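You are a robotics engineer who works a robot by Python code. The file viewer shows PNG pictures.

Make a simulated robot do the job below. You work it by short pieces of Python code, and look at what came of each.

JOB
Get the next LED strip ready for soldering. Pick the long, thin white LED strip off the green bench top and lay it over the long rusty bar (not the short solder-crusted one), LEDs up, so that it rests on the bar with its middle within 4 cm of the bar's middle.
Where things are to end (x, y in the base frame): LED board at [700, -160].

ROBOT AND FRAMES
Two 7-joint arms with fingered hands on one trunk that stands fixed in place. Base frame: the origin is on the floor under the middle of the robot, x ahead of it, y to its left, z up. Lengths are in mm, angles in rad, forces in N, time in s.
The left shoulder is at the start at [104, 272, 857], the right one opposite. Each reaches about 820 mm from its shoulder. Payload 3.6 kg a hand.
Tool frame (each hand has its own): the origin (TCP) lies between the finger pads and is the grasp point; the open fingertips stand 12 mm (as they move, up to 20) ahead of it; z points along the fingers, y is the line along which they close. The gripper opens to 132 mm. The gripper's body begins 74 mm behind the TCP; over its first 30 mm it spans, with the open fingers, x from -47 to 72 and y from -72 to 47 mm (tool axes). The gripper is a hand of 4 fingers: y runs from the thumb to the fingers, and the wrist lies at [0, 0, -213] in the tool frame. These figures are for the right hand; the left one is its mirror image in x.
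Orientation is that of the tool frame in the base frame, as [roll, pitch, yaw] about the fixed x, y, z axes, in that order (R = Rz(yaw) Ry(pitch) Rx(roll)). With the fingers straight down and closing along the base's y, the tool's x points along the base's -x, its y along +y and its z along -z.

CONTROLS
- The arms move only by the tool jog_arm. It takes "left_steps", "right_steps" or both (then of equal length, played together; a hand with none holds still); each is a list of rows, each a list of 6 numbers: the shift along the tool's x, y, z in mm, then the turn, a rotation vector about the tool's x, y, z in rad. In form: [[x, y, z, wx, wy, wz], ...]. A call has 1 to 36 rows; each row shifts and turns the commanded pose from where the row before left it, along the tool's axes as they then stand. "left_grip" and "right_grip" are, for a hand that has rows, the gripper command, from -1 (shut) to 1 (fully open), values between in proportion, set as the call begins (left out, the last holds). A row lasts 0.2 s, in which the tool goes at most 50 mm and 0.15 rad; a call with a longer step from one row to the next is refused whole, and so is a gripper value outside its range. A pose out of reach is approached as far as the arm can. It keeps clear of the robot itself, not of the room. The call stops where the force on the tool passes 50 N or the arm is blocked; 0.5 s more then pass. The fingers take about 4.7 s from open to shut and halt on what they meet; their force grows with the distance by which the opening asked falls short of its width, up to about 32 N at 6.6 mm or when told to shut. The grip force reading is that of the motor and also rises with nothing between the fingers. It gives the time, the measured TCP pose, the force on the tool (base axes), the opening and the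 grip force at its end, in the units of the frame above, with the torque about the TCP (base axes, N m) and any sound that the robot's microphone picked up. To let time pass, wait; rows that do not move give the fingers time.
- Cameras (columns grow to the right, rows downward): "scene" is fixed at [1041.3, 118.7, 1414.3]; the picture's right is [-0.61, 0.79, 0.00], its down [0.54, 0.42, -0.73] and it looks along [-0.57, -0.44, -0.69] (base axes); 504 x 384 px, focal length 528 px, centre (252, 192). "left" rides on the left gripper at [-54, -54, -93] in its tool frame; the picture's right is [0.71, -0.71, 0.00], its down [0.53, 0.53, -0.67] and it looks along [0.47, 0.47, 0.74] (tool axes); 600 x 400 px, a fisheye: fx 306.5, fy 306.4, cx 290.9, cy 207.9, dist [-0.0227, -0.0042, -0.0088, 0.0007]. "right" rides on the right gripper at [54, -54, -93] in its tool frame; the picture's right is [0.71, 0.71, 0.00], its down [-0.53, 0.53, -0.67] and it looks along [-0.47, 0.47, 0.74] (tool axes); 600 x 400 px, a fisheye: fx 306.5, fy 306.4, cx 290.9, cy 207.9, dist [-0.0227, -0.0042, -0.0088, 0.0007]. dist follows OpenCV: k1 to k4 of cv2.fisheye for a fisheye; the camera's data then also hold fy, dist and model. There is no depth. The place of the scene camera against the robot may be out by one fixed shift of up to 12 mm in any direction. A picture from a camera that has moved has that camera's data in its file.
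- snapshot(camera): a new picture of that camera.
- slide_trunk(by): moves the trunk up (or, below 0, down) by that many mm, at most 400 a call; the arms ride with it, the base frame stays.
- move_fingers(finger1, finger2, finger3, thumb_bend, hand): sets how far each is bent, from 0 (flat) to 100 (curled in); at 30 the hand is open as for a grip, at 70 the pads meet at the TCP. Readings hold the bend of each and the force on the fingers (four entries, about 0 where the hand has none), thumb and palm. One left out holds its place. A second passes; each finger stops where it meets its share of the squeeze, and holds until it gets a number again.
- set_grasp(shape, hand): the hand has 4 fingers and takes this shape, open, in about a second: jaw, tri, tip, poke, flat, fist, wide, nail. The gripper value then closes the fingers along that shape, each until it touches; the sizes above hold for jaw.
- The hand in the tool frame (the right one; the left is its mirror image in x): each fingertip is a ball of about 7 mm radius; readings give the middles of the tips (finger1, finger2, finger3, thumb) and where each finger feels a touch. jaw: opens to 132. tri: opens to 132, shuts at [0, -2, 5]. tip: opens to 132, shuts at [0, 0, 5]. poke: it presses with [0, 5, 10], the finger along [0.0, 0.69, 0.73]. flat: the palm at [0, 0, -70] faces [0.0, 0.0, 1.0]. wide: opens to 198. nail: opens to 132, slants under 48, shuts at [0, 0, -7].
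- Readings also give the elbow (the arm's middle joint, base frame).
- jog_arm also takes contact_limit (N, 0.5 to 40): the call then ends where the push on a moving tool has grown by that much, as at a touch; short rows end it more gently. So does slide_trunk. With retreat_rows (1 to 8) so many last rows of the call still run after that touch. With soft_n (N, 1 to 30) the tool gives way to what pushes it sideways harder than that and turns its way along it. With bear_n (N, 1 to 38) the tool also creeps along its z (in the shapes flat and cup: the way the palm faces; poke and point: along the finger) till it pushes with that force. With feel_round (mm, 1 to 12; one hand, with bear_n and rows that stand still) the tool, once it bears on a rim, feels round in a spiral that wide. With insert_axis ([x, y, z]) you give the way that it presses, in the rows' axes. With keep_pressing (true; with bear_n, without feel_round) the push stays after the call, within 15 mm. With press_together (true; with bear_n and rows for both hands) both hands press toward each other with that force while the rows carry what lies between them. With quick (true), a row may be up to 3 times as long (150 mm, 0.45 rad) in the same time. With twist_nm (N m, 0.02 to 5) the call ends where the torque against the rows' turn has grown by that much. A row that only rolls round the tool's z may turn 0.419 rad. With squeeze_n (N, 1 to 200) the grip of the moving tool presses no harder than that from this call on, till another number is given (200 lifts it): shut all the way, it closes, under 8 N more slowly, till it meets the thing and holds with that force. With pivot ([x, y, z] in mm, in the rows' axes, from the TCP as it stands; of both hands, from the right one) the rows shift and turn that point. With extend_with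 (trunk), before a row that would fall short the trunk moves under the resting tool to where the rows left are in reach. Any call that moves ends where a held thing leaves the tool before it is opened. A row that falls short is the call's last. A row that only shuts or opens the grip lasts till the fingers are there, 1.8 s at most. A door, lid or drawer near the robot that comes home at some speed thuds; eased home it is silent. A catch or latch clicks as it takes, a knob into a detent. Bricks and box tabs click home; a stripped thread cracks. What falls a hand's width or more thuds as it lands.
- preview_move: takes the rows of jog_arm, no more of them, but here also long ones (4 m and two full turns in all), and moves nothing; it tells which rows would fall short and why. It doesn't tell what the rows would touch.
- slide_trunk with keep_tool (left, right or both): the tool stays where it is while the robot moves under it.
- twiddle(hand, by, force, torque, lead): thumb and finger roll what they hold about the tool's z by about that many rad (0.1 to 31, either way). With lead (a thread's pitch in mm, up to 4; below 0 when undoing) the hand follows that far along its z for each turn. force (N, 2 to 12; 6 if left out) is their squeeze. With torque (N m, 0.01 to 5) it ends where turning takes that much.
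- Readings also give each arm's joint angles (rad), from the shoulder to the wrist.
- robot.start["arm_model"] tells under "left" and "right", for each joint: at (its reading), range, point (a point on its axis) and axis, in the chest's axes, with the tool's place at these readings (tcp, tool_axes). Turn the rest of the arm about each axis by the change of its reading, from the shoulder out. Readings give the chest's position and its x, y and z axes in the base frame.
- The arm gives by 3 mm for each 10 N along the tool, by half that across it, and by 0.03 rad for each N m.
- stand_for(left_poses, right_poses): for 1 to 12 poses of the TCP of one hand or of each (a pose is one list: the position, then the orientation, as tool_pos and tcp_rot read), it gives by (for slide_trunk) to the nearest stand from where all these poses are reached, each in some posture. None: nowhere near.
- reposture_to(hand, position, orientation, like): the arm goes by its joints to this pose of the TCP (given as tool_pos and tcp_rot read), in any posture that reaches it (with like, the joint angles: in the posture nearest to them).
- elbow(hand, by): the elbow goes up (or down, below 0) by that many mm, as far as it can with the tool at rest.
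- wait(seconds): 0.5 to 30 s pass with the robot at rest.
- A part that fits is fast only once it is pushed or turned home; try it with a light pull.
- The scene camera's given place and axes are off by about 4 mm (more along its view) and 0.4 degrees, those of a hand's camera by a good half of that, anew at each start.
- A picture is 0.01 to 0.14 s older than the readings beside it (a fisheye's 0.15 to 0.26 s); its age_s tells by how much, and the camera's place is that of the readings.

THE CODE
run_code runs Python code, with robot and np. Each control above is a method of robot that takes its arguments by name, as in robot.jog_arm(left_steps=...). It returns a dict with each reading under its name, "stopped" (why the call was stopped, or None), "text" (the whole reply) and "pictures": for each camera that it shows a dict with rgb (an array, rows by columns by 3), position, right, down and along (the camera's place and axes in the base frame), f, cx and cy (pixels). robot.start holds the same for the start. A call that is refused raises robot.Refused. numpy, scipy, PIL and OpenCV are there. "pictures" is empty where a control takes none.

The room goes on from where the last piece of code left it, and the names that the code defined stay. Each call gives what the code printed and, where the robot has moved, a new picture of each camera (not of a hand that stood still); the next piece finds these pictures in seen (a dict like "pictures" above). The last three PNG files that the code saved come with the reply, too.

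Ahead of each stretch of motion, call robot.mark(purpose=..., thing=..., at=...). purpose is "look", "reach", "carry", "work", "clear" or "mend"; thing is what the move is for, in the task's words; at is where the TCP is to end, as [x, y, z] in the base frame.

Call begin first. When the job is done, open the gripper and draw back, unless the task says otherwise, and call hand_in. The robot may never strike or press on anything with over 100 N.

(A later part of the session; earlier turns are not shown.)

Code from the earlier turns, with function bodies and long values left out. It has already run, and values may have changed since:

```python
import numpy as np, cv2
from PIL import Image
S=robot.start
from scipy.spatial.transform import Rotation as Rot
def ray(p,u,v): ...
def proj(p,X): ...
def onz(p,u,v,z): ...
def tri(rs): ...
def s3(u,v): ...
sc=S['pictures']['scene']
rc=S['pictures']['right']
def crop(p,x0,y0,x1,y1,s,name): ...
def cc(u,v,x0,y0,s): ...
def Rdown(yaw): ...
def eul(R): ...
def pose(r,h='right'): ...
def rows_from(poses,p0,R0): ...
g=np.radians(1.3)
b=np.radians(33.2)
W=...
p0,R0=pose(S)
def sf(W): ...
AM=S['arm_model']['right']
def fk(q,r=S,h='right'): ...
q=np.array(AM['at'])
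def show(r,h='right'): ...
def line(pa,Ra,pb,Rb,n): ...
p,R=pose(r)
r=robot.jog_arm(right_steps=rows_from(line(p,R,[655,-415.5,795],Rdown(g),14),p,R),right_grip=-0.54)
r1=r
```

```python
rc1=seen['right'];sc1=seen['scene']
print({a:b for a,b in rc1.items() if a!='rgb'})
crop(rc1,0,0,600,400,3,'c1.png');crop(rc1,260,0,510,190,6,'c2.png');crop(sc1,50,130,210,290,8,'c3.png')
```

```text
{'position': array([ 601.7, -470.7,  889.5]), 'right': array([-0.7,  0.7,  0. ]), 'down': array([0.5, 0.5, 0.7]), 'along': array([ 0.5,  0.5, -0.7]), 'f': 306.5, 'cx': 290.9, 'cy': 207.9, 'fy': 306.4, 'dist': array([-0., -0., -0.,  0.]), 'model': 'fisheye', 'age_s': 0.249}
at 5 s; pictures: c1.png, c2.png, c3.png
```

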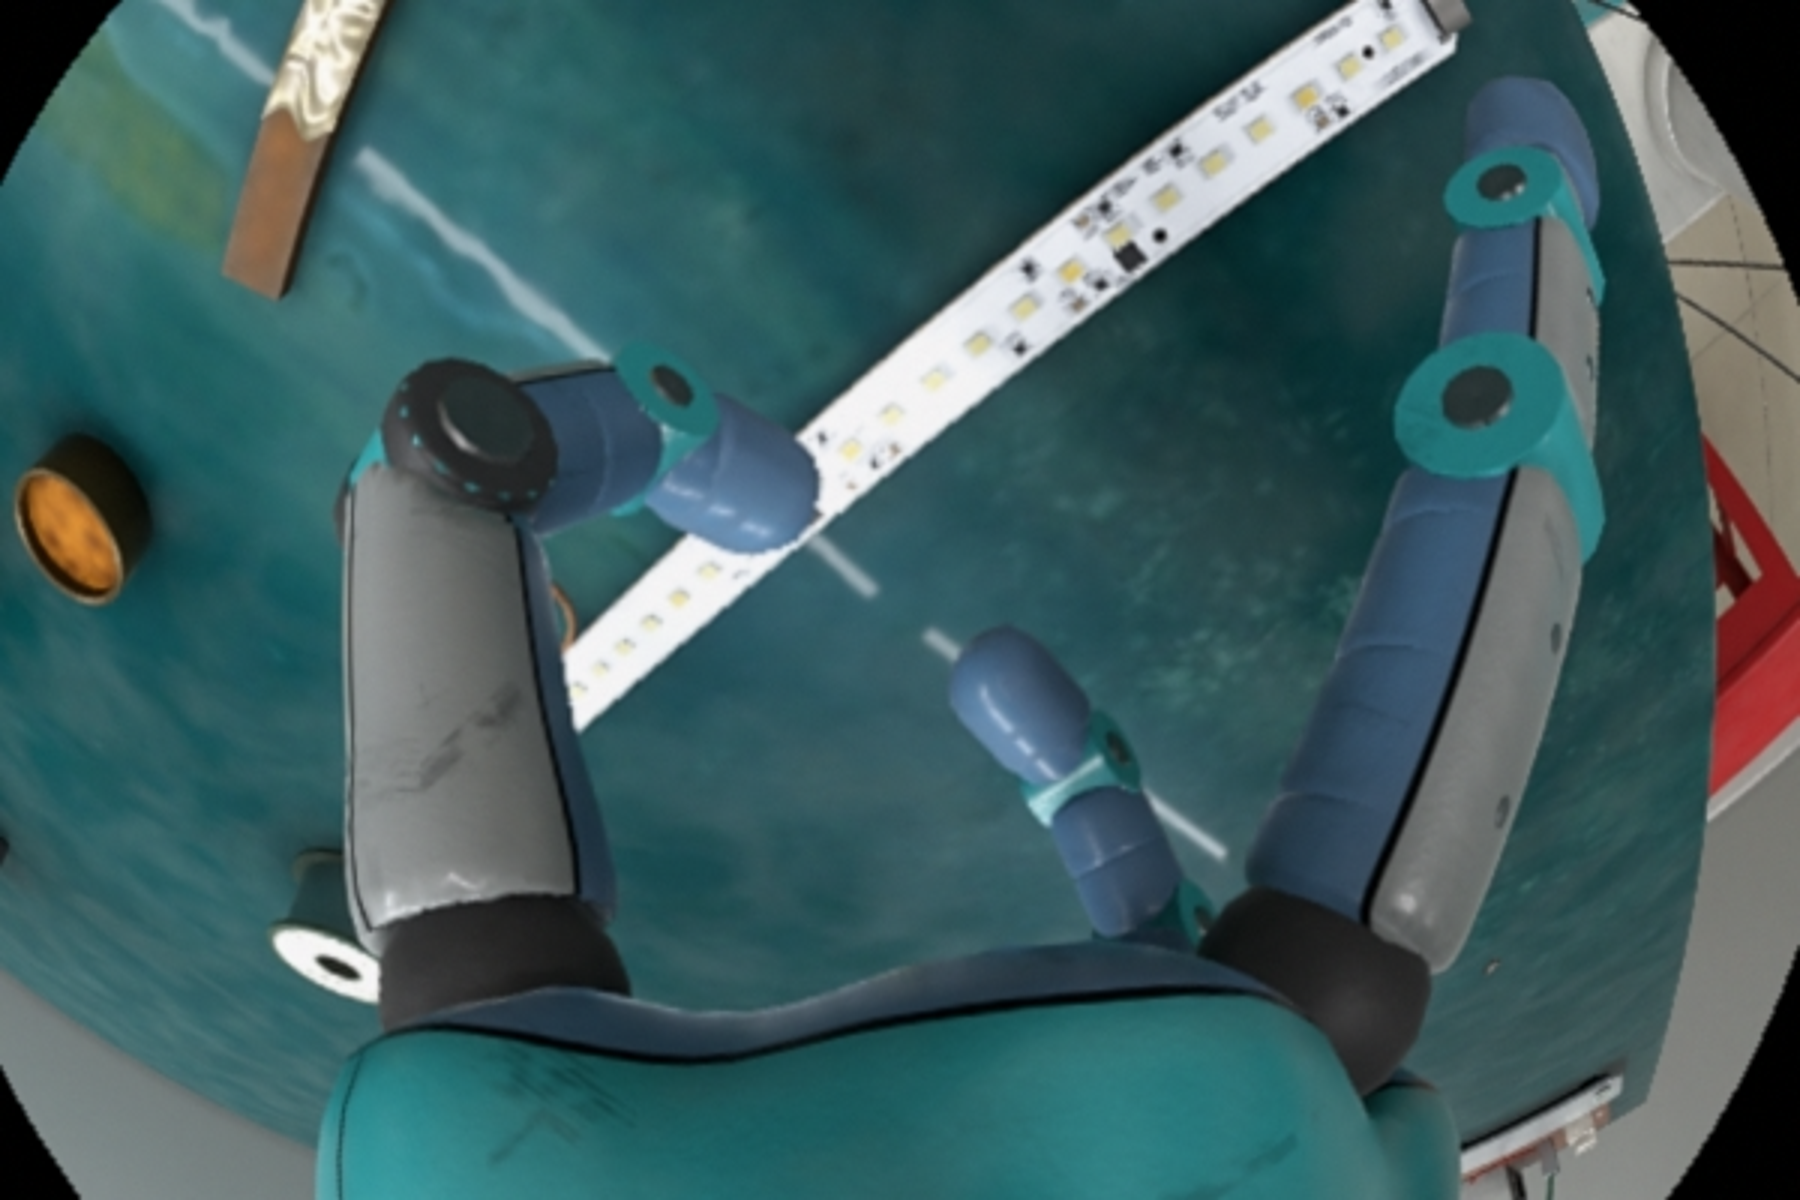

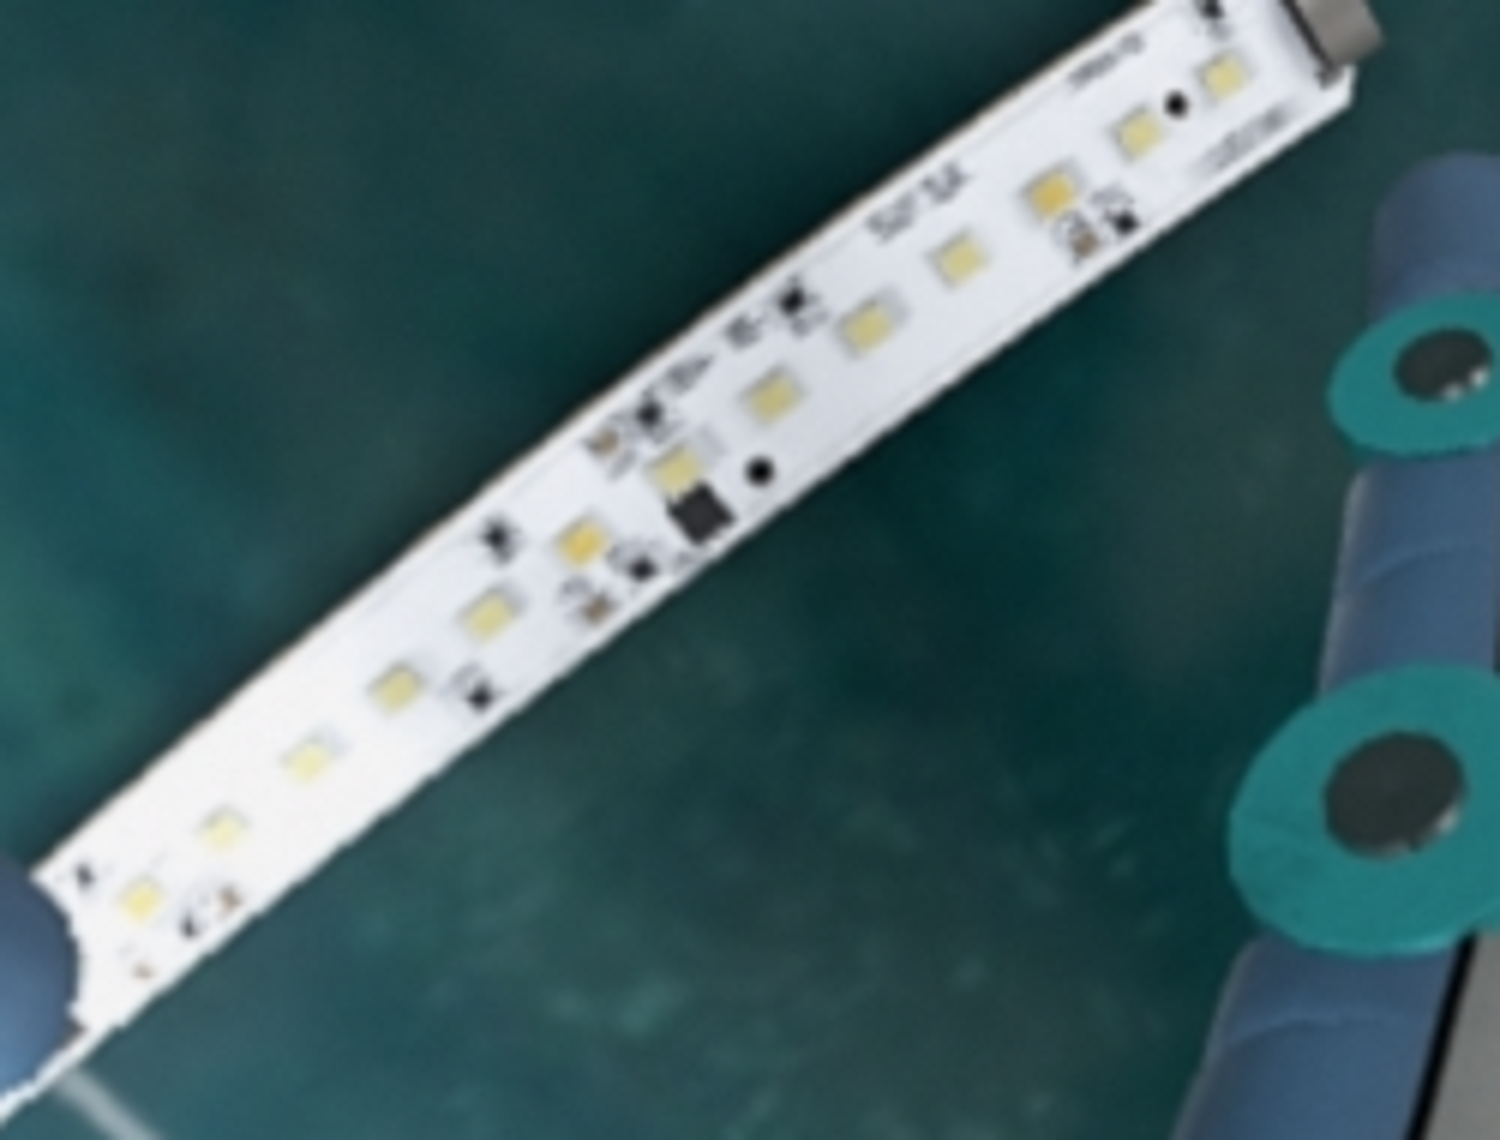

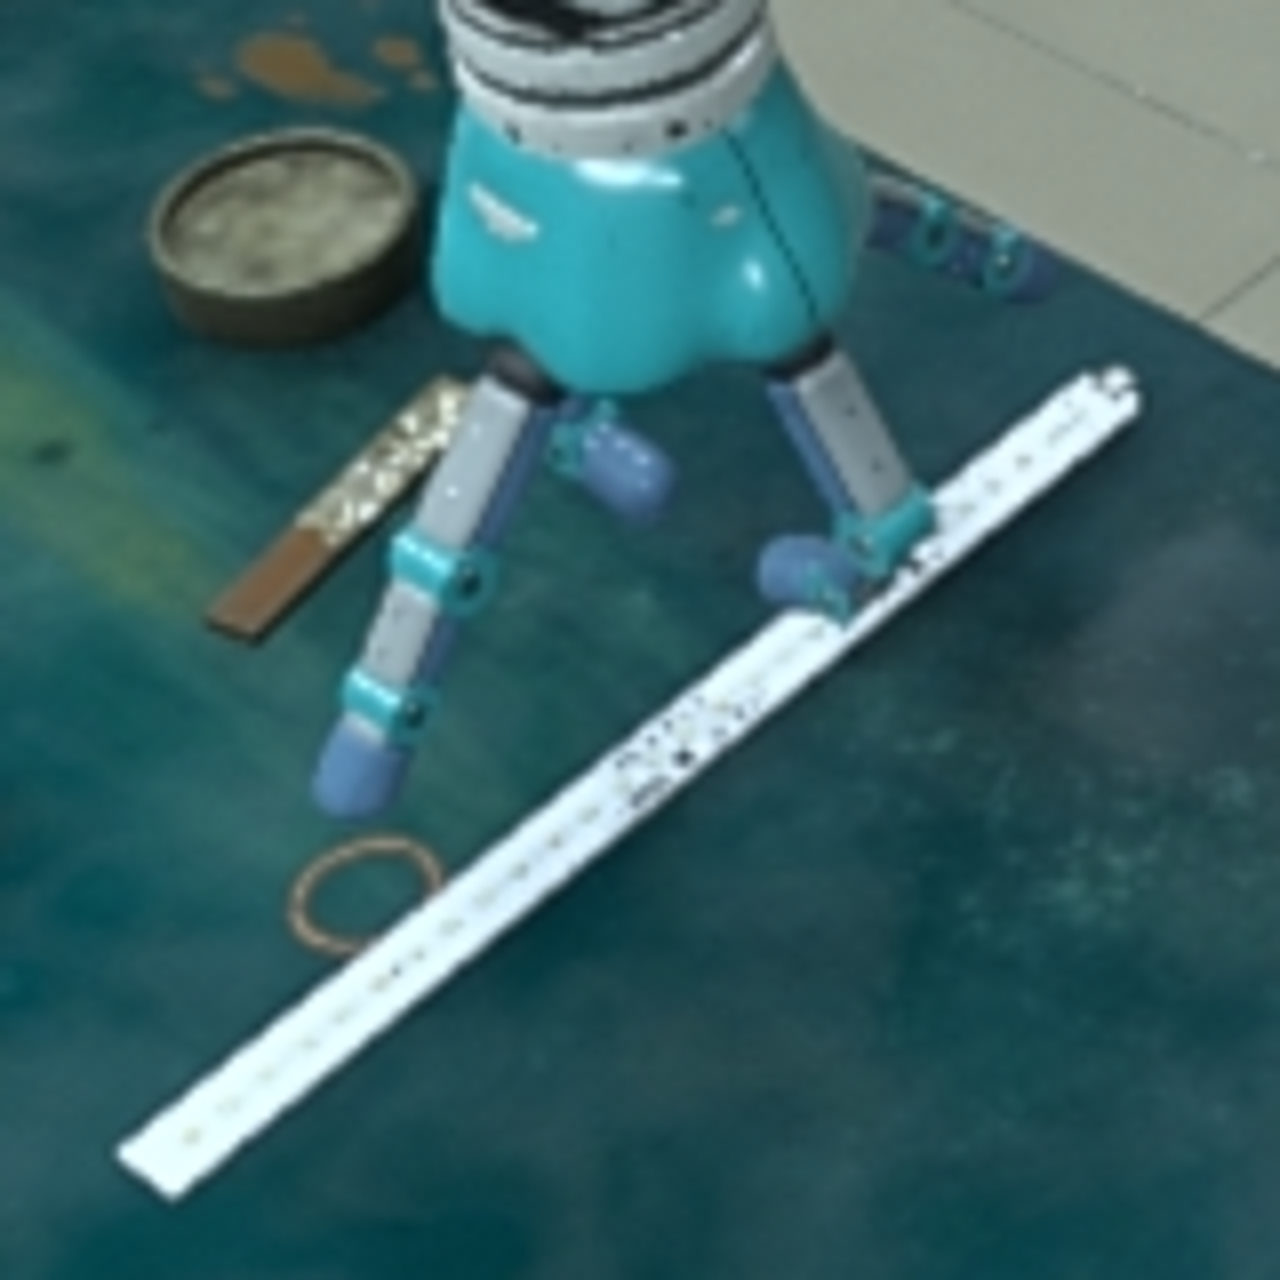

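```python
c2=lambda u,v:cc(u,v,260,0,6)
c0=lambda u,v:cc(u,v,150,125,10)
prs={'chip':(c0(292,654),c2(700,515)),'hole1':(c0(329,624),c2(759,471)),'hole2':(c0(528,320),c2(1176,104)),'ledA':(c0(229,680),c2(582,543)),'ledB':(c0(451,409),c2(1051,193)),'R':(c0(231,600),c2(650,414)),
'shortL':(s3(213,573),s3(223,272)),'shortR':(s3(238,582),s3(277,298)),'spot':(s3(102,446),s3(128,137)),'otin':(s3(151,668),s3(68,535)),'spool':(s3(298,891),s3(337,967))}
for k,(a,b_) in prs.items():
    X,e=tri([ray(rc,*a),ray(rc1,*b_)]);print(k,X,np.round(e,1))
# edges
img=rc1['rgb'].astype(float).min(2)
from scipy.ndimage import map_coordinates
def edges(p,z,xs,y0=-415):
    img=p['rgb'].astype(float)[...,0];out=[]
    for x in xs:
        ys=np.arange(y0-18,y0+18,0.1)
        uv=np.array([proj(p,[x,y,z]) for y in ys]);v=map_coordinates(img,[uv[:,1],uv[:,0]],order=1)
        i=np.where(v>130)[0]
        if len(i): out.append([x,ys[i[0]],ys[i[-1]],(ys[i[0]]+ys[i[-1]])/2,ys[i[-1]]-ys[i[0]]])
    return np.array(out)
for z in (752,755): print(z,'\n',edges(rc1,z,[550,570,590,610,630,650,660,710,730,750]))
p,R=pose(r1)
for t in r1['right_fingertips']:
    X=p+R@np.array(t);print(X,(proj(rc1,X)+.5)*3-.5,(proj(sc1,X)-[50,130]+.5)*8-.5)
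```

```text
chip [ 603.1 -411.4  755.1] [0.4 0.4]
hole1 [ 597.2 -410.7  754.2] [0.1 0.1]
hole2 [ 549.8 -416.4  755.6] [0.2 0.2]
ledA [ 612.  -415.   754.3] [0.2 0.2]
ledB [ 563.9 -416.1  755.6] [0.3 0.3]
R [ 601.2 -420.6  755.5] [0.3 0.3]
shortL [ 708.5 -523.9  756.9] [0.4 0.4]
shortR [ 709.  -512.2  752.5] [0.4 0.4]
spot [ 754.  -617.1  692.7] [12.6 12.6]
otin [ 792.8 -538.2  765.1] [0.8 0.8]
spool [ 887.2 -413.5  784. ] [0.8 0.8]
752 
 [[ 550.  -423.  -406.4 -414.7   16.6]
 [ 570.  -422.7 -406.2 -414.4   16.5]
 [ 590.  -422.5 -406.1 -414.3   16.4]
 [ 610.  -422.4 -405.9 -414.1   16.5]
 [ 630.  -422.2 -405.6 -413.9   16.6]
 [ 650.  -422.1 -405.4 -413.7   16.7]
 [ 660.  -422.  -405.2 -413.6   16.8]
 [ 710.  -421.5 -404.8 -413.1   16.7]
 [ 730.  -427.1 -404.7 -415.9   22.4]
 [ 750.  -413.5 -404.5 -409.     9. ]]
755 
 [[ 550.  -424.  -407.8 -415.9   16.2]
 [ 570.  -423.8 -407.6 -415.7   16.2]
 [ 590.  -423.6 -407.4 -415.5   16.2]
 [ 610.  -423.4 -407.3 -415.3   16.1]
 [ 630.  -423.3 -407.1 -415.2   16.2]
 [ 650.  -423.2 -406.9 -415.    16.3]
 [ 660.  -423.  -406.9 -414.9   16.1]
 [ 710.  -422.5 -406.4 -414.4   16.1]
 [ 730.  -425.3 -406.1 -415.7   19.2]
 [ 750.  -412.1 -406.1 -409.1    6. ]]
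[ 557.4 -418.5  804.2] [1511.   139.6] [1040.8  290.4]
[ 654.  -394.4  802.2] [977.7 694.5] [803.6 585.5]
[ 750.2 -414.   803. ] [511.1 882.9] [375.8 812.7]
[ 653.9 -438.5  802.5] [734.8 504. ] [656.3 494.1]
at 5 s; pictures: none, as the robot has not moved
```

```python
def projN(p,X):
    X=X-p['position'];c=np.stack([X@p['right'],X@p['down'],X@p['along']],-1)
    if p.get('model')=='fisheye':
        r=np.hypot(c[...,0],c[...,1]);th=np.arctan2(r,c[...,2]);k=p['dist']
        td=th*(1+k[0]*th**2+k[1]*th**4+k[2]*th**6+k[3]*th**8)
        return p['cx']+p['f']*td*c[...,0]/r,p['cy']+p['fy']*td*c[...,1]/r
    return p['cx']+p['f']*c[...,0]/c[...,2],p['cy']+p['f']*c[...,1]/c[...,2]
def ortho(p,x0,x1,y0,y1,z,res=0.5):
    xs=np.arange(x0,x1,res);ys=np.arange(y1,y0,-res)
    X=np.stack(list(np.meshgrid(xs,ys))+[np.full((len(ys),len(xs)),float(z))],-1)
    u,v=projN(p,X)
    return cv2.remap(p['rgb'],u.astype('f4'),v.astype('f4'),cv2.INTER_CUBIC)
def bp(a):
    a=a.astype('f4')[...,1];return cv2.GaussianBlur(a,(0,0),2.5)-cv2.GaussianBlur(a,(0,0),10)
for reg in [(600,645,-365,-310),(570,620,-400,-360),(670,720,-590,-545),(560,610,-470,-435)]:
    sc_=[]
    for z in np.arange(742,762,1.):
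        A=bp(ortho(rc,*reg,z));B=bp(ortho(rc1,*reg,z));sc_.append((np.corrcoef(A.ravel(),B.ravel())[0,1],z))
    print(reg,[(round(a,2),z) for a,z in sorted(sc_)[::-1][:3]])
reg=(545,610,-428,-402)
print([(z,round(np.corrcoef(bp(ortho(rc,*reg,z)).ravel(),bp(ortho(rc1,*reg,z)).ravel())[0,1],3)) for z in range(750,760)])
reg=(500,850,-620,-280)
Image.fromarray(np.hstack([ortho(p_,*reg,751) for p_ in (rc,rc1,sc)])).save('c1.png')
crop(rc1,160,100,400,300,6,'c2.png')
```

```text
(600, 645, -365, -310) [(np.float64(0.83), np.float64(750.0)), (np.float64(0.79), np.float64(751.0)), (np.float64(0.76), np.float64(749.0))]
(570, 620, -400, -360) [(np.float64(0.67), np.float64(750.0)), (np.float64(0.63), np.float64(749.0)), (np.float64(0.63), np.float64(751.0))]
(670, 720, -590, -545) [(np.float64(0.29), np.float64(750.0)), (np.float64(0.28), np.float64(749.0)), (np.float64(0.26), np.float64(751.0))]
(560, 610, -470, -435) [(np.float64(0.23), np.float64(760.0)), (np.float64(0.22), np.float64(761.0)), (np.float64(0.22), np.float64(759.0))]
[(750, np.float64(0.771)), (751, np.float64(0.814)), (752, np.float64(0.856)), (753, np.float64(0.895)), (754, np.float64(0.925)), (755, np.float64(0.943)), (756, np.float64(0.947)), (757, np.float64(0.938)), (758, np.float64(0.92)), (759, np.float64(0.895))]
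at 5 s; pictures: c2.png
```

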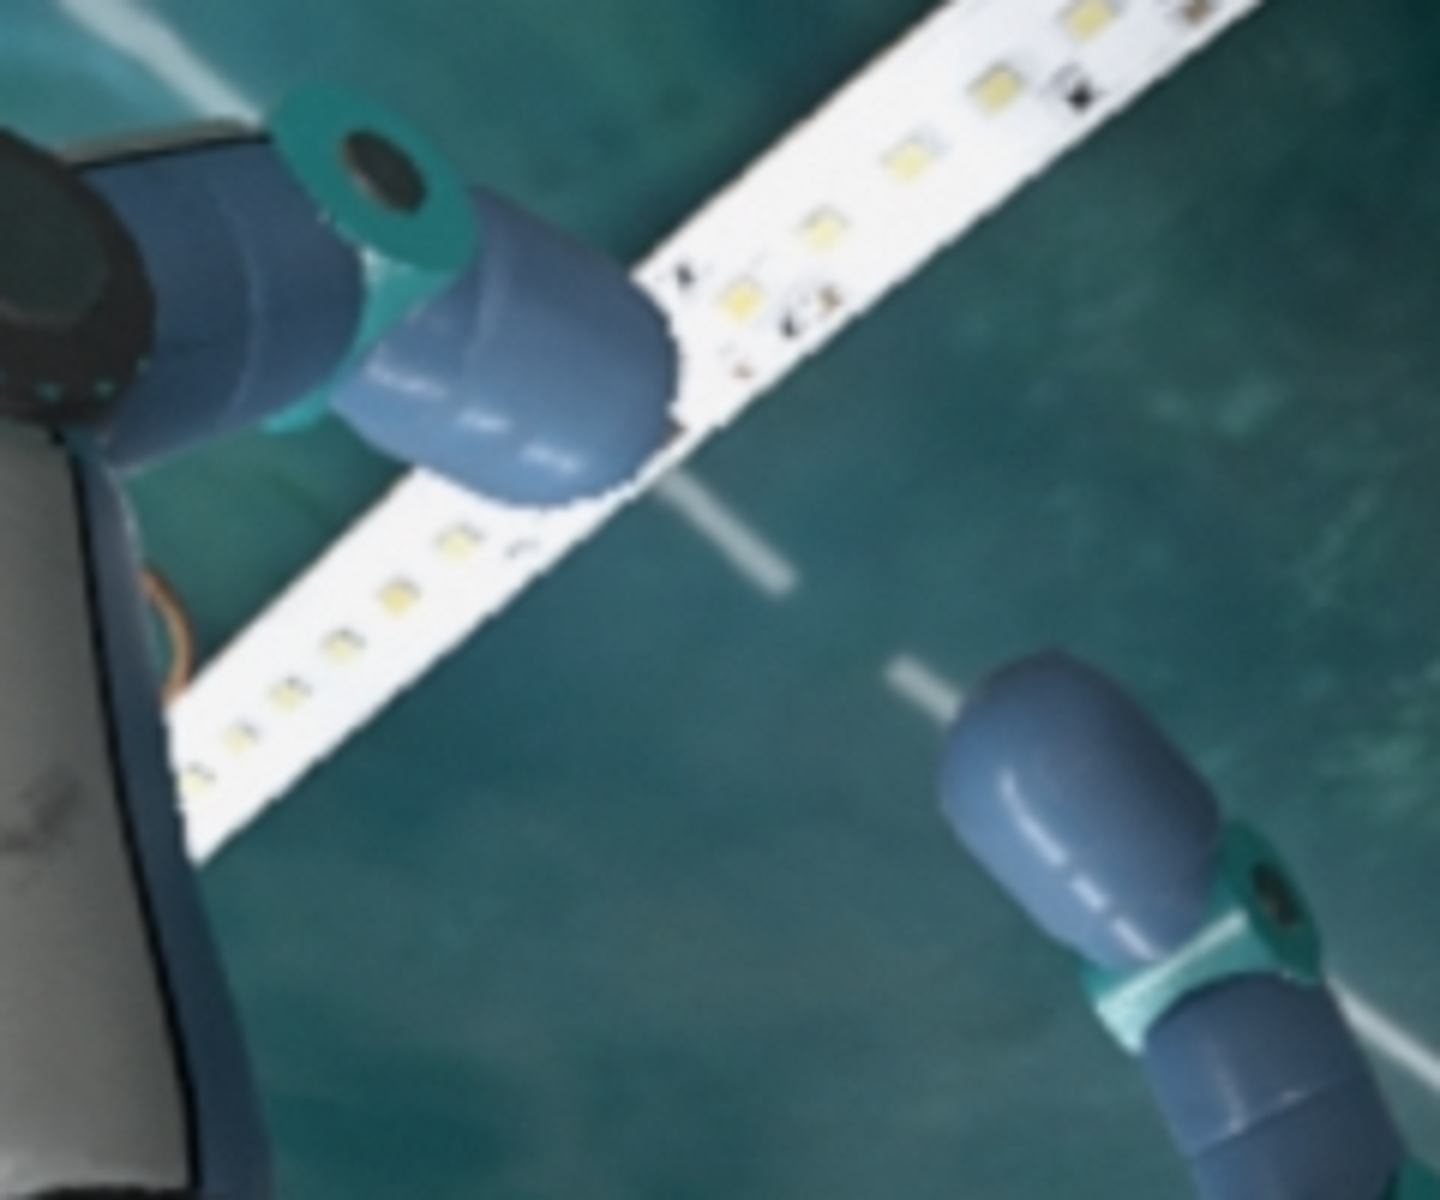

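```python
gy=np.radians(13.3)
robot.mark(purpose='reach',thing='LED strip',at=[664,-414.6,751])
p,R=pose(r1)
r=robot.jog_arm(right_steps=rows_from(line(p,R,[664,-414.6,762],Rdown(gy),7),p,R))
show(r); r2=r
crop(r['pictures']['right'],0,0,600,400,3,'c1.png');crop(r['pictures']['scene'],50,150,210,290,8,'c3.png')
```

```text
stopped: None t 6.5
time_s: 6.5
right_tool_pos: [663.7, -414.7, 764.1]
right_tcp_rot: [3.141, 0.0, -2.909]
right_ft_force: [-0.7, 0.2, 0.4]
right_moment: [-0.01, 0.01, 0.0]
right_finger_gap: 31.4
right_grasp_force: 0.1
right_shape: nail
right_bend: [5.0, 65.0, 5.0, 55.0]
right_finger forces: [0.0, 0.0, 0.0, 0.0, 0.0, 0.1]
right_fingertips: [[96.1, 0.2, -9.0], [-1.1, 21.8, -7.2], [-96.8, -0.3, -8.4], [0.1, -22.3, -7.7]]
right_joint angles: [2.016, 1.0, -1.538, 0.654, 1.827, -1.719, -1.714]
right_elbow: [379.5, -412.0, 927.0]
right joints allow a turn about the tool's z of: [4.712, -1.222]
trunk travel left (down, up): [-108.0, 568.0]
chest position: [65.4, -1.1, 829.7]
chest axes: [[0.9521, 0.0, -0.3059], [0.0, 1.0, 0.0], [0.3059, 0.0, 0.9521]]
Traceback (most recent call last):
  File "code11", line 7, in <module>
    crop(r['pictures']['right'],0,0,600,400,3,'c1.png');crop(r['pictures']['scene'],50,150,210,290,8,'c3.png')
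         ~~~~~~~~~~~~~^^^^^^^^^
KeyError: 'right'
at 6 s; pictures: scene, right
```

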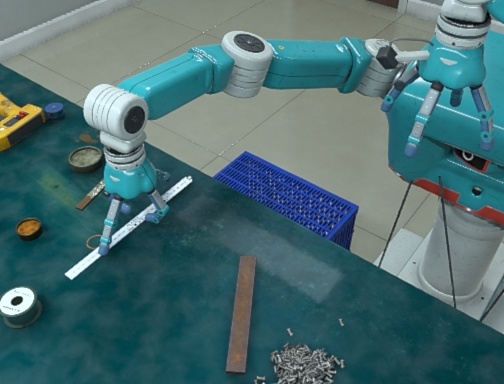

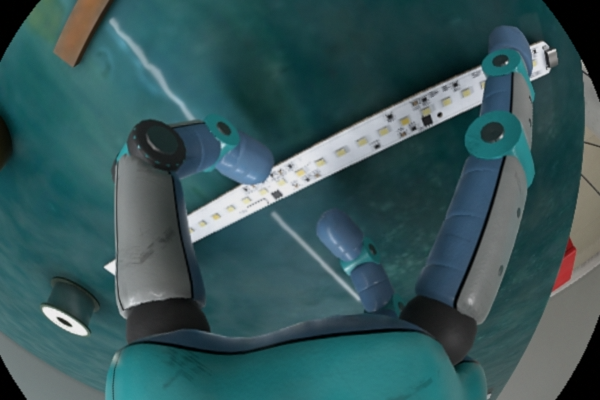

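```python
rc2=seen['right'];sc2=seen['scene']
for reg in [(590,630,-428,-402),(625,660,-428,-402),(700,725,-426,-402)]:
    s=[(round(np.corrcoef(bp(ortho(rc2,*reg,z,.25)).ravel(),bp(ortho(rc1,*reg,z,.25)).ravel())[0,1],3),z) for z in np.arange(748,762,.5)]
    print(reg,max(s))
print(edges(rc2,754.5,[590,610,630,650,660,700,710,720]))
p,R=pose(r2)
for t in r2['right_fingertips']: print(p+R@np.array(t))
crop(rc2,0,0,600,400,3,'c1.png');crop(sc2,50,150,210,290,8,'c3.png')
```

```text
(590, 630, -428, -402) (np.float64(0.852), np.float64(748.0))
(625, 660, -428, -402) (np.float64(0.918), np.float64(748.0))
(700, 725, -426, -402) (np.float64(0.969), np.float64(748.0))
[[ 590.  -424.8 -409.6 -417.2   15.2]
 [ 610.  -424.7 -409.6 -417.1   15.1]
 [ 630.  -424.6 -409.2 -416.9   15.4]
 [ 650.  -424.3 -408.9 -416.6   15.4]
 [ 660.  -424.2 -408.7 -416.4   15.5]
 [ 700.  -423.7 -408.2 -415.9   15.5]
 [ 710.  -423.6 -408.  -415.8   15.6]
 [ 720.  -422.5 -408.2 -415.3   14.3]]
[ 570.1 -436.7  773.1]
[ 659.7 -393.2  771.3]
[ 758.  -392.7  772.5]
[ 668.7 -436.4  771.8]
at 6 s; pictures: c1.png, c3.png
```

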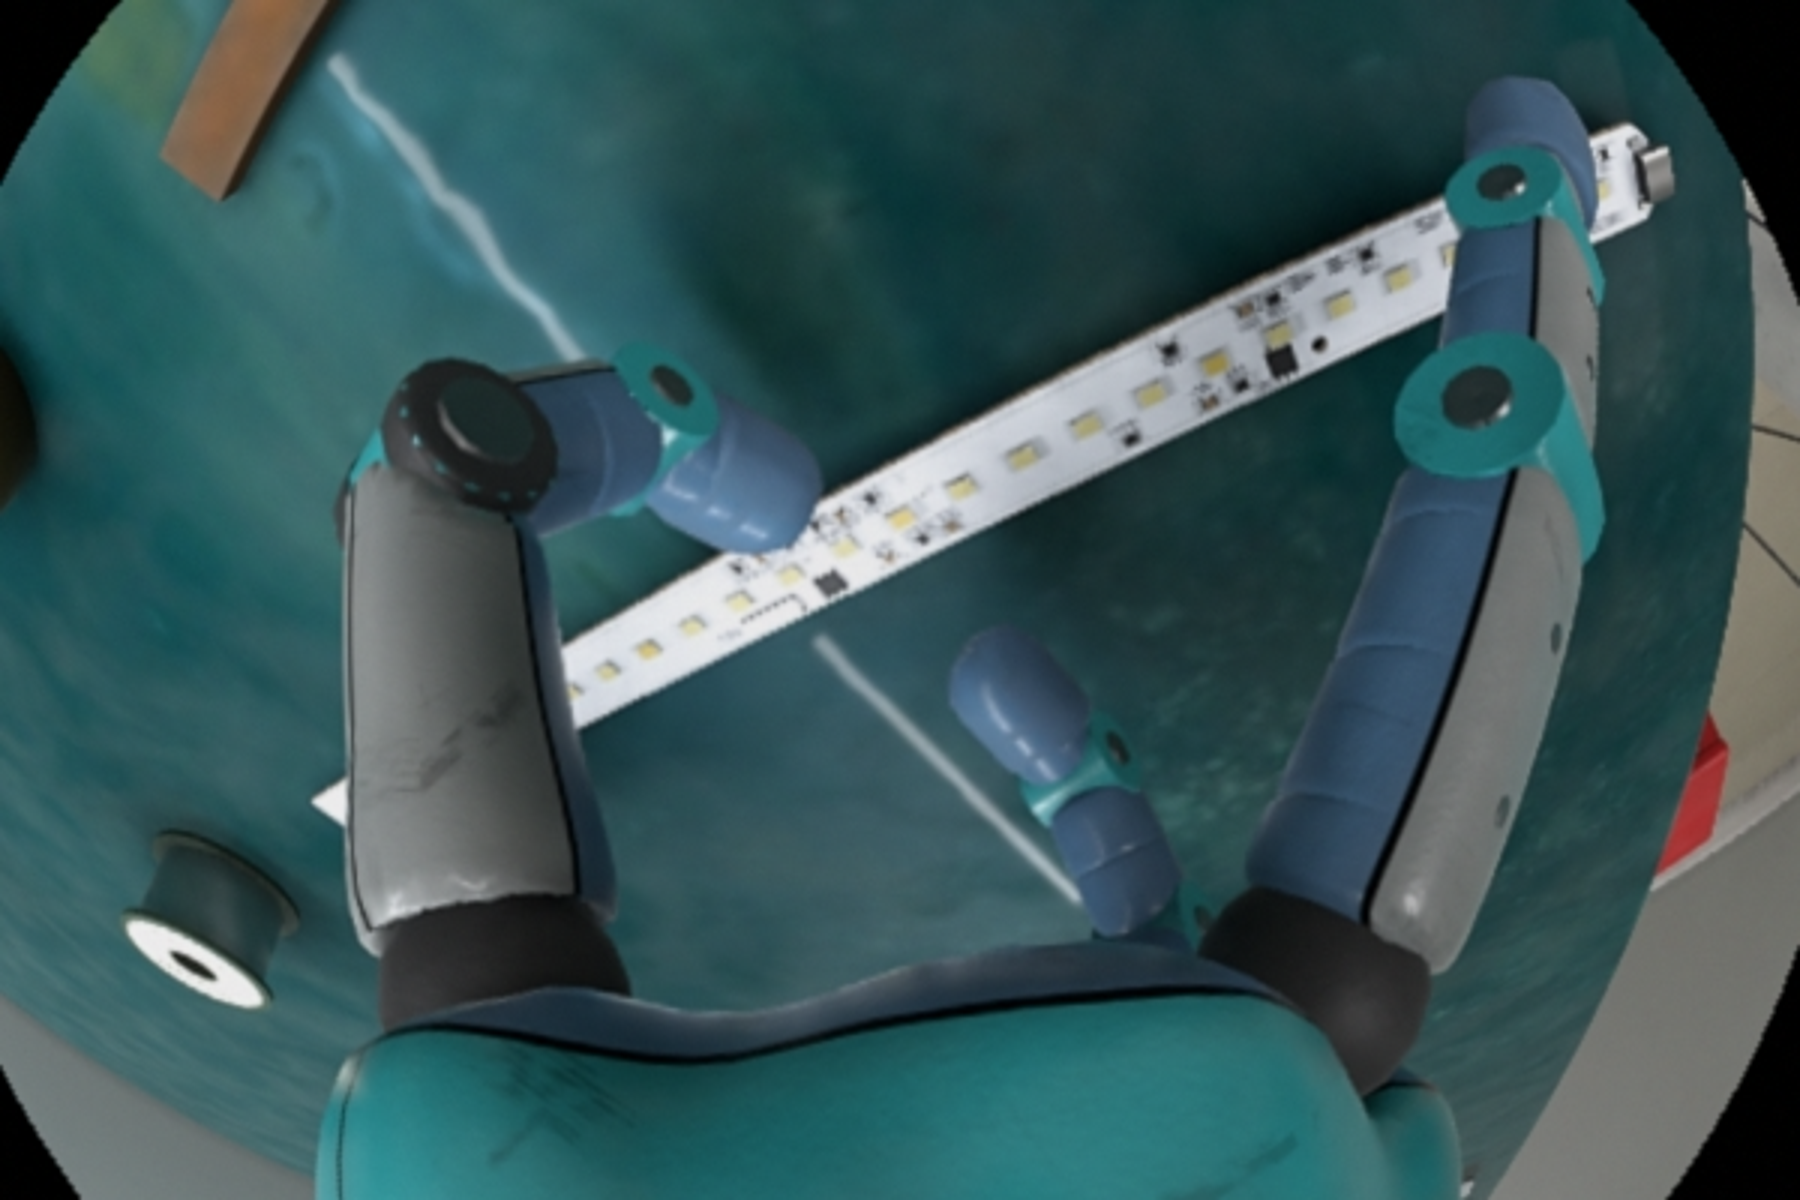

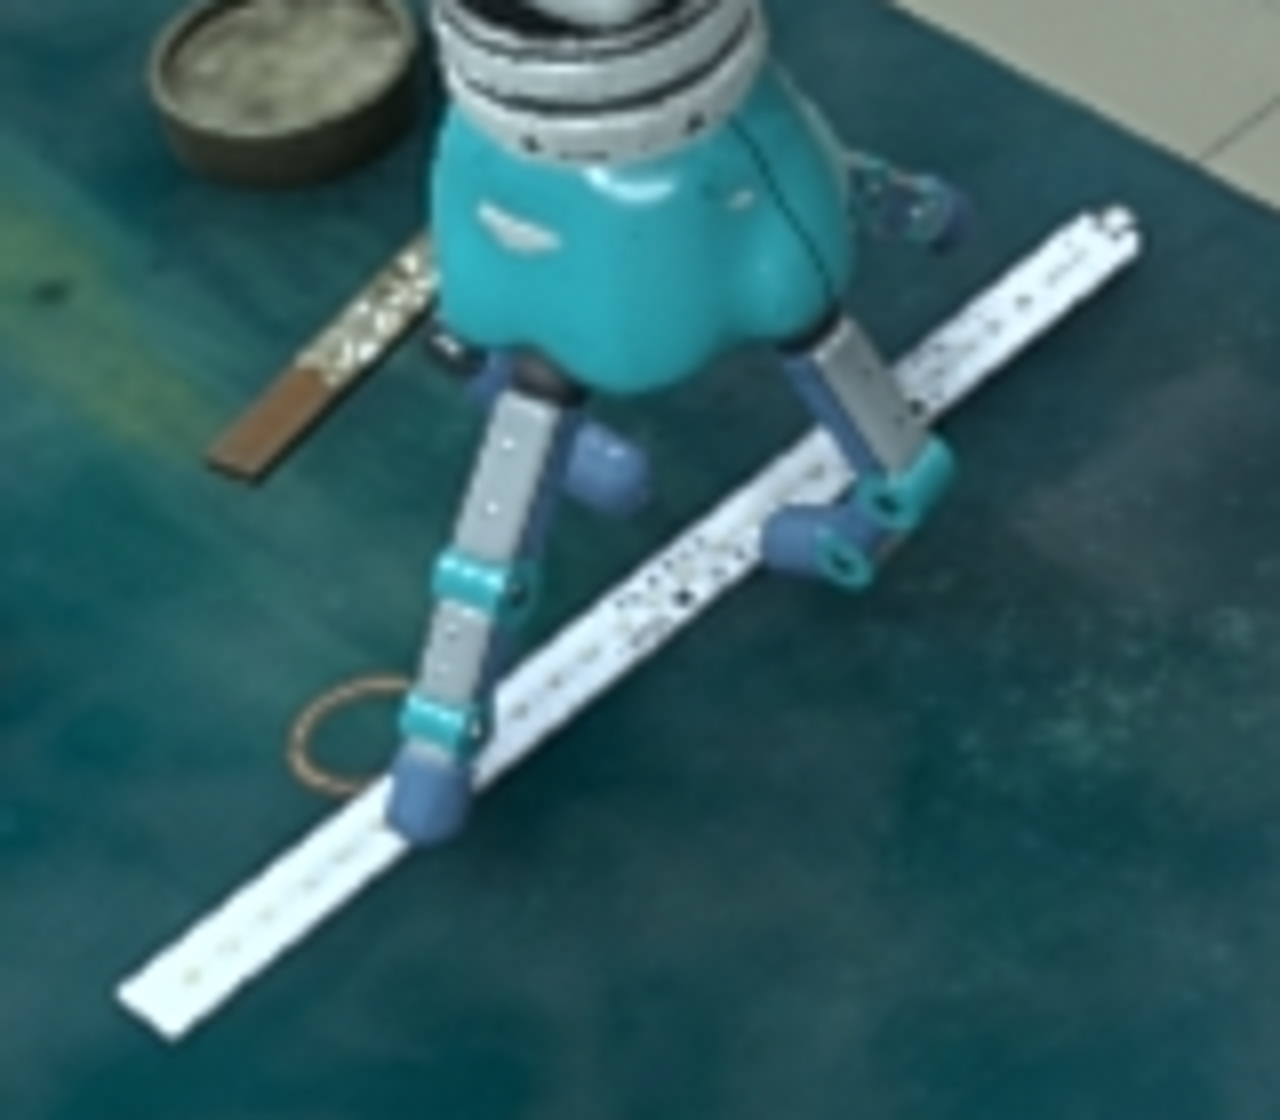

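```python
p,R=pose(r2)
W=[([664,-415.3,z],Rdown(gy)) for z in (760,756.5,754,752.5,751,749.5,748,746.5,745)]
r=robot.jog_arm(right_steps=rows_from(W,p,R),contact_limit=2.5)
show(r); r3=r
```

```text
stopped: stopped in row 7 (right hand): the force on the tool changed by as much as was asked; the commanded pose now lies on the row's line, as far along as the tool got t 8.4
time_s: 8.4
right_tool_pos: [663.9, -415.0, 749.5]
right_tcp_rot: [-3.14, 0.0, -2.91]
right_ft_force: [0.0, -0.4, 0.1]
right_moment: [0.01, -0.02, -0.01]
right_finger_gap: 31.6
right_grasp_force: 0.0
right_shape: nail
right_bend: [5.0, 66.0, 5.0, 54.0]
right_finger forces: [0.0, 0.1, 0.1, 0.0, 0.1, 0.0]
right_fingertips: [[96.1, 0.2, -9.0], [-1.1, 21.8, -7.2], [-96.8, -0.3, -8.4], [0.1, -22.3, -7.7]]
right_joint angles: [1.993, 1.011, -1.536, 0.688, 1.829, -1.693, -1.695]
right_elbow: [377.3, -418.3, 923.2]
right joints allow a turn about the tool's z of: [4.712, -1.222]
trunk travel left (down, up): [-108.0, 568.0]
chest position: [65.2, -1.2, 829.7]
chest axes: [[0.9521, 0.0, -0.3058], [0.0, 1.0, 0.0001], [0.3058, -0.0001, 0.9521]]
stopped in row 7 (right hand): the force on the tool changed by as much as was asked; the commanded pose now lies on the row's line, as far along as the tool got
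at 8 s; pictures: scene, right
```

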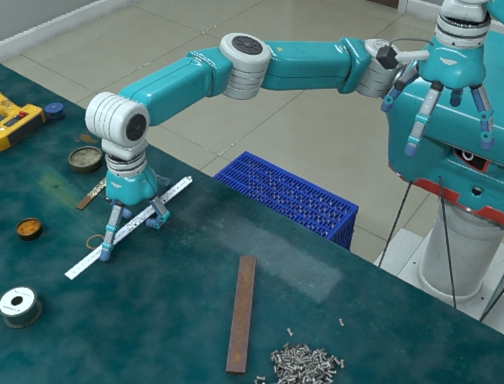

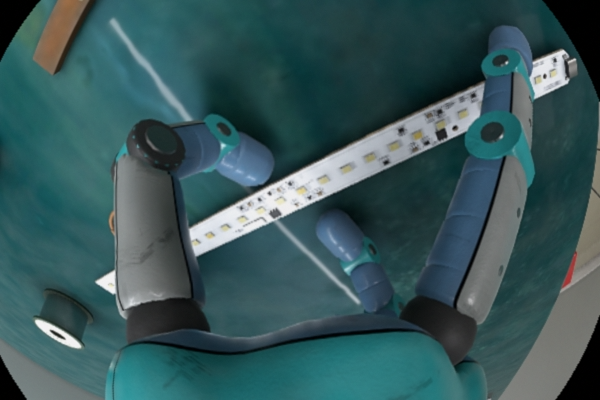

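```python
Z=[0.,0,0,0,0,0]
r=robot.jog_arm(right_steps=[Z]*3,bear_n=3,keep_pressing=True)
print(r['right_tool_pos'],r['right_ft_force'],r['right_finger forces'],r['stopped'])
r=robot.jog_arm(right_steps=[Z]*10,right_grip=-1,squeeze_n=5,bear_n=3)
show(r); r4=r
```

```text
[665.7, -413.5, 750.1] [-0.4, 0.4, 4.2] [0.0, 1.9, 0.0, 0.0, 2.0, 0.1] None
stopped: None t 12.6
time_s: 12.6
right_tool_pos: [665.8, -414.6, 751.9]
right_tcp_rot: [3.141, -0.001, -2.911]
right_ft_force: [0.1, -0.3, 3.1]
right_mean force: [0.07, 0.17, 4.07]
right_moment: [-0.03, -0.04, 0.04]
right_finger_gap: 13.3
right_grasp_force: 5.1
right_shape: nail
right_bend: [12.0, 73.0, 12.0, 60.0]
right_finger forces: [1.6, 3.6, 1.7, 0.0, 4.0, 0.1]
right_fingertips: [[89.6, -0.4, -3.6], [0.6, 12.2, -7.5], [-90.5, 0.4, -4.2], [0.6, -13.1, -8.7]]
right_touch: [[89.4, 0.9, 2.0], [1.1, 6.9, -4.7], [-89.8, 0.2, 1.0], [-1.1, -9.4, -2.9]]
right_joint angles: [1.993, 1.005, -1.532, 0.675, 1.826, -1.696, -1.703]
right_elbow: [378.8, -415.0, 919.4]
right joints allow a turn about the tool's z of: [4.712, -1.222]
trunk travel left (down, up): [-108.0, 568.0]
chest position: [65.0, -1.0, 829.7]
chest axes: [[0.9522, 0.0, -0.3055], [0.0, 1.0, -0.0001], [0.3055, 0.0001, 0.9522]]
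at 13 s; pictures: scene, right
```

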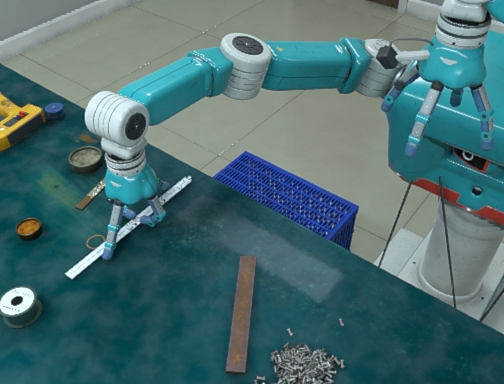

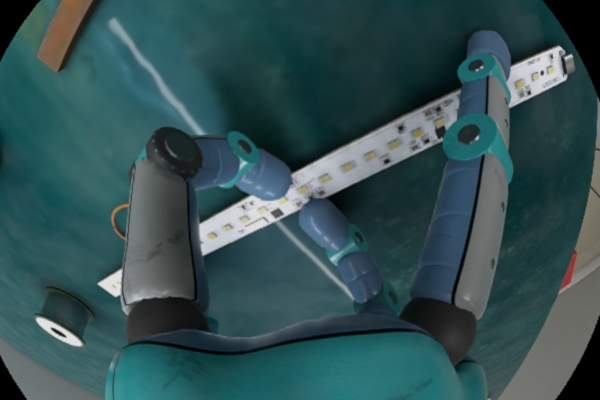

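```python
rc4=seen['right']
crop(rc4,200,120,400,280,7,'c1.png');crop(rc4,400,10,600,170,7,'c2.png')
print(edges(rc4,754.5,[610,630,650,690,700,710,720]))
```

```text
[[ 610.  -425.1 -409.7 -417.4   15.4]
 [ 630.  -424.9 -409.4 -417.1   15.5]
 [ 650.  -424.5 -408.7 -416.6   15.8]
 [ 690.  -423.6 -407.3 -415.4   16.3]
 [ 700.  -423.4 -407.1 -415.2   16.3]
 [ 710.  -420.8 -407.  -413.9   13.8]
 [ 720.  -408.4 -406.6 -407.5    1.8]]
at 13 s; pictures: c1.png, c2.png
```

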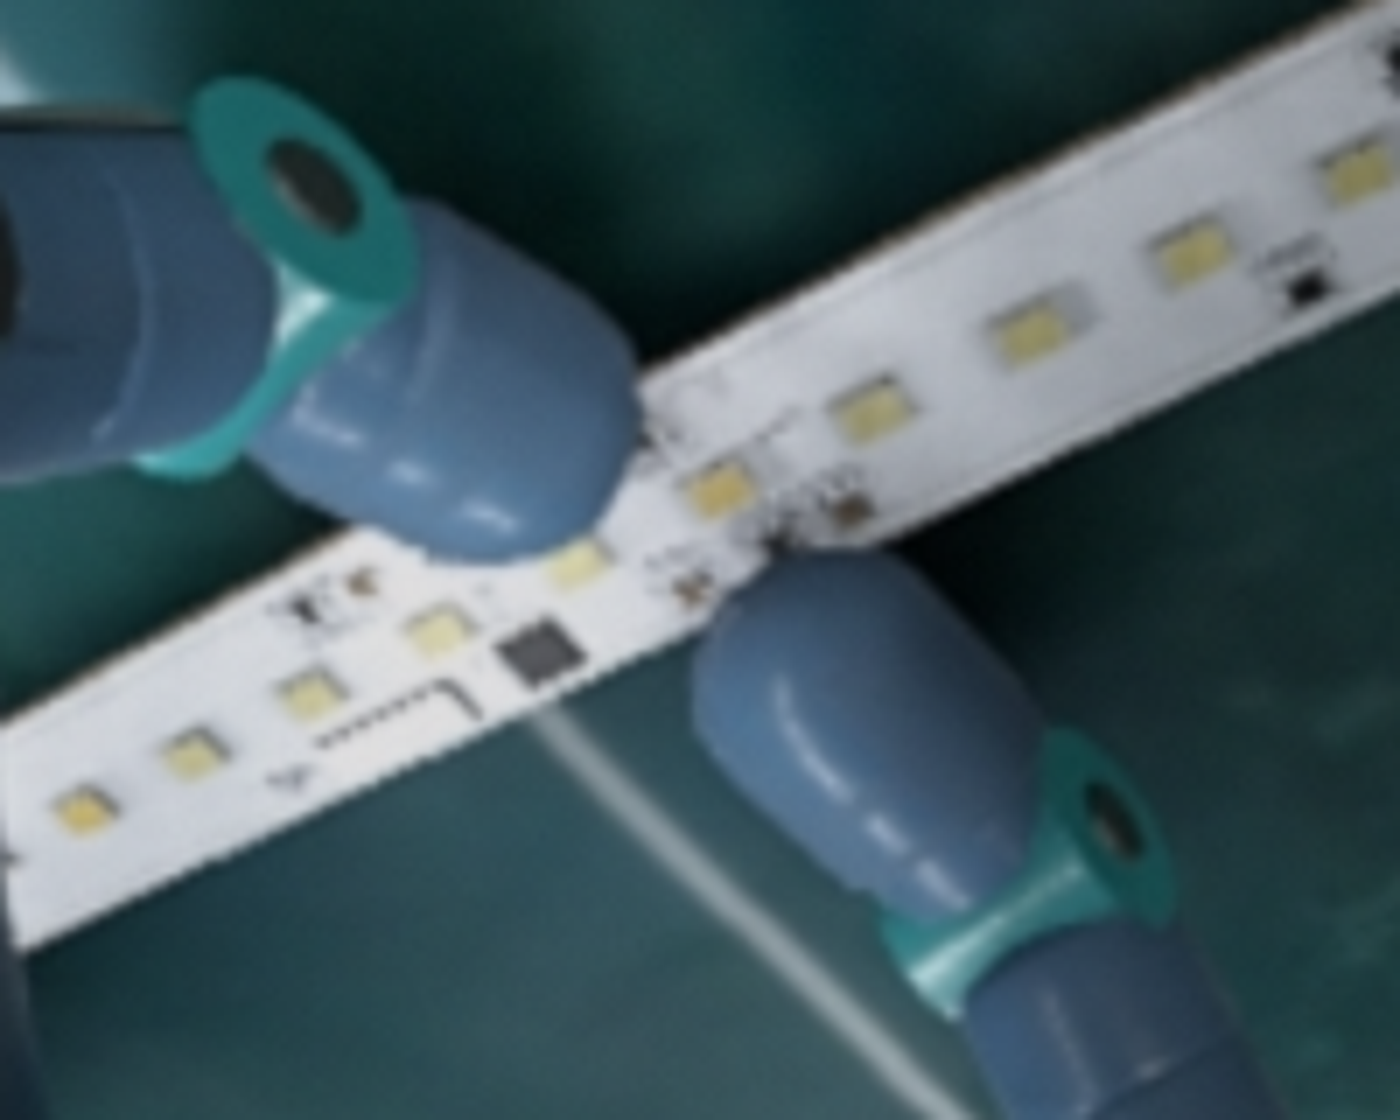

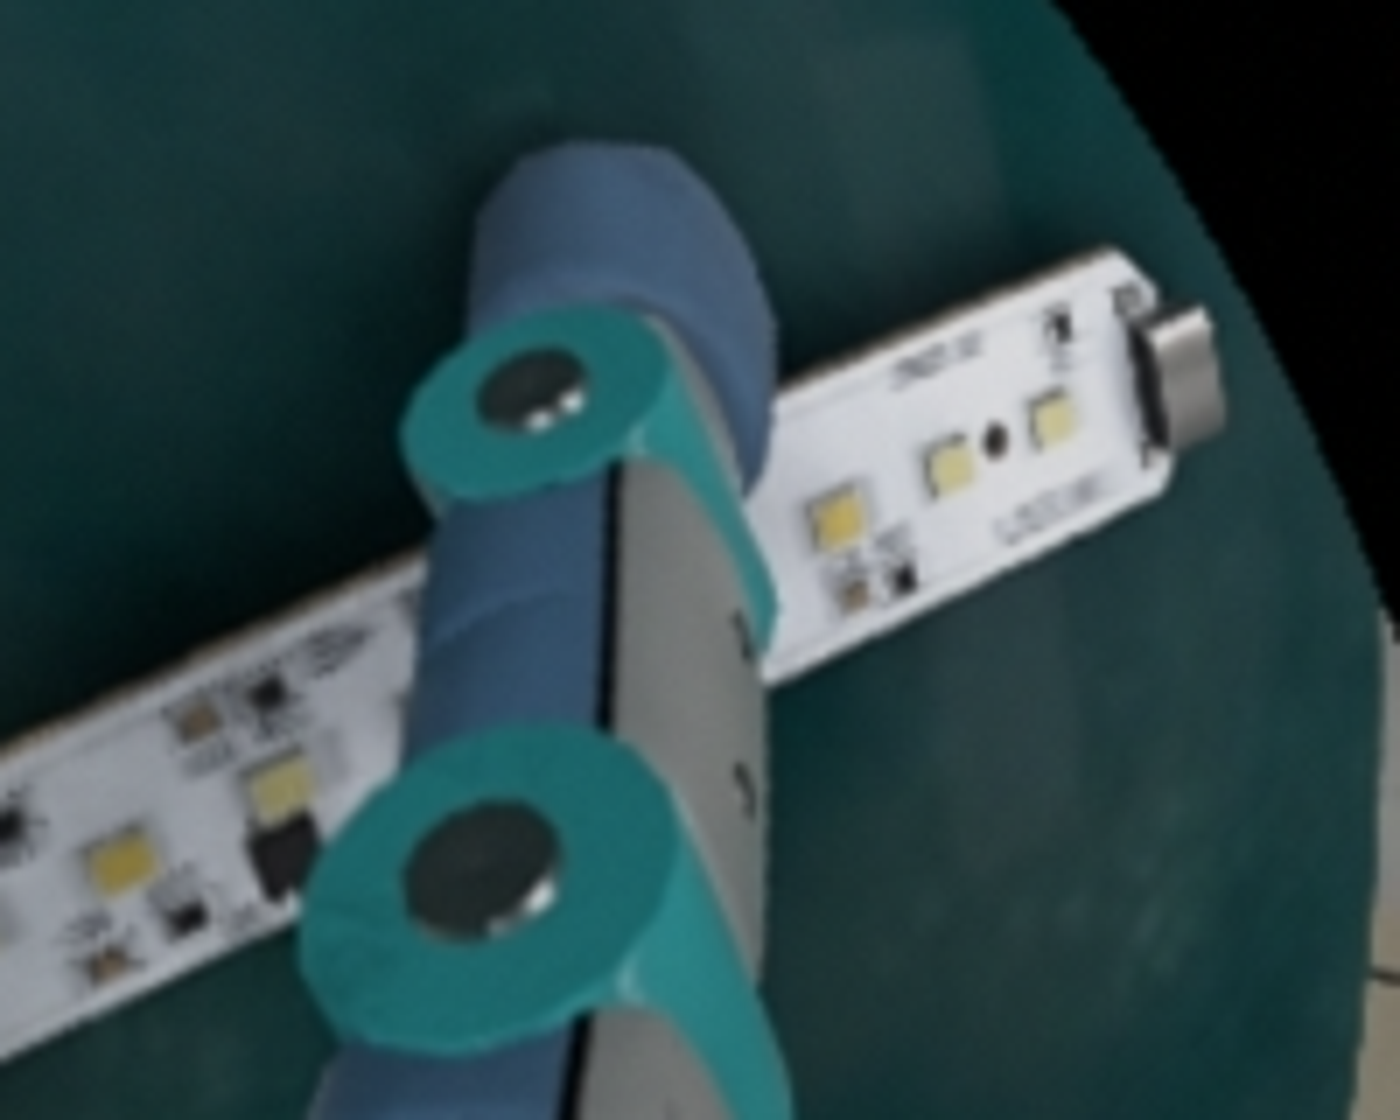

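```python
robot.mark(purpose='carry',thing='LED strip',at=[682,-172,757])
p,R=pose(r4)
W=[([p[0],p[1],p[2]+d],R) for d in (3,8,15,23,29,32)]
r=robot.jog_arm(right_steps=rows_from(W,p,R))
show(r); r5=r
```

```text
stopped: None t 14.2
time_s: 14.2
right_tool_pos: [666.1, -415.8, 781.2]
right_tcp_rot: [-3.135, 0.002, -2.909]
right_ft_force: [-0.7, -0.2, 0.4]
right_moment: [0.04, -0.01, -0.02]
right_finger_gap: 13.3
right_grasp_force: 5.2
right_shape: nail
right_bend: [15.0, 73.0, 15.0, 60.0]
right_finger forces: [0.0, 3.5, 0.1, 0.0, 4.1, 0.0]
right_fingertips: [[87.4, -1.0, -2.2], [0.6, 12.2, -7.5], [-87.7, 0.7, -1.9], [0.6, -13.1, -8.7]]
right_touch: [-, [0.8, 7.8, -4.1], -, [-0.7, -9.0, -3.0]]
right_joint angles: [2.044, 0.969, -1.524, 0.581, 1.801, -1.759, -1.745]
right_elbow: [380.7, -402.0, 935.8]
right joints allow a turn about the tool's z of: [4.712, -1.222]
trunk travel left (down, up): [-108.0, 568.0]
chest position: [65.2, -1.2, 829.7]
chest axes: [[0.9521, 0.0, -0.3058], [0.0, 1.0, 0.0002], [0.3058, -0.0002, 0.9521]]
at 14 s; pictures: scene, right
```

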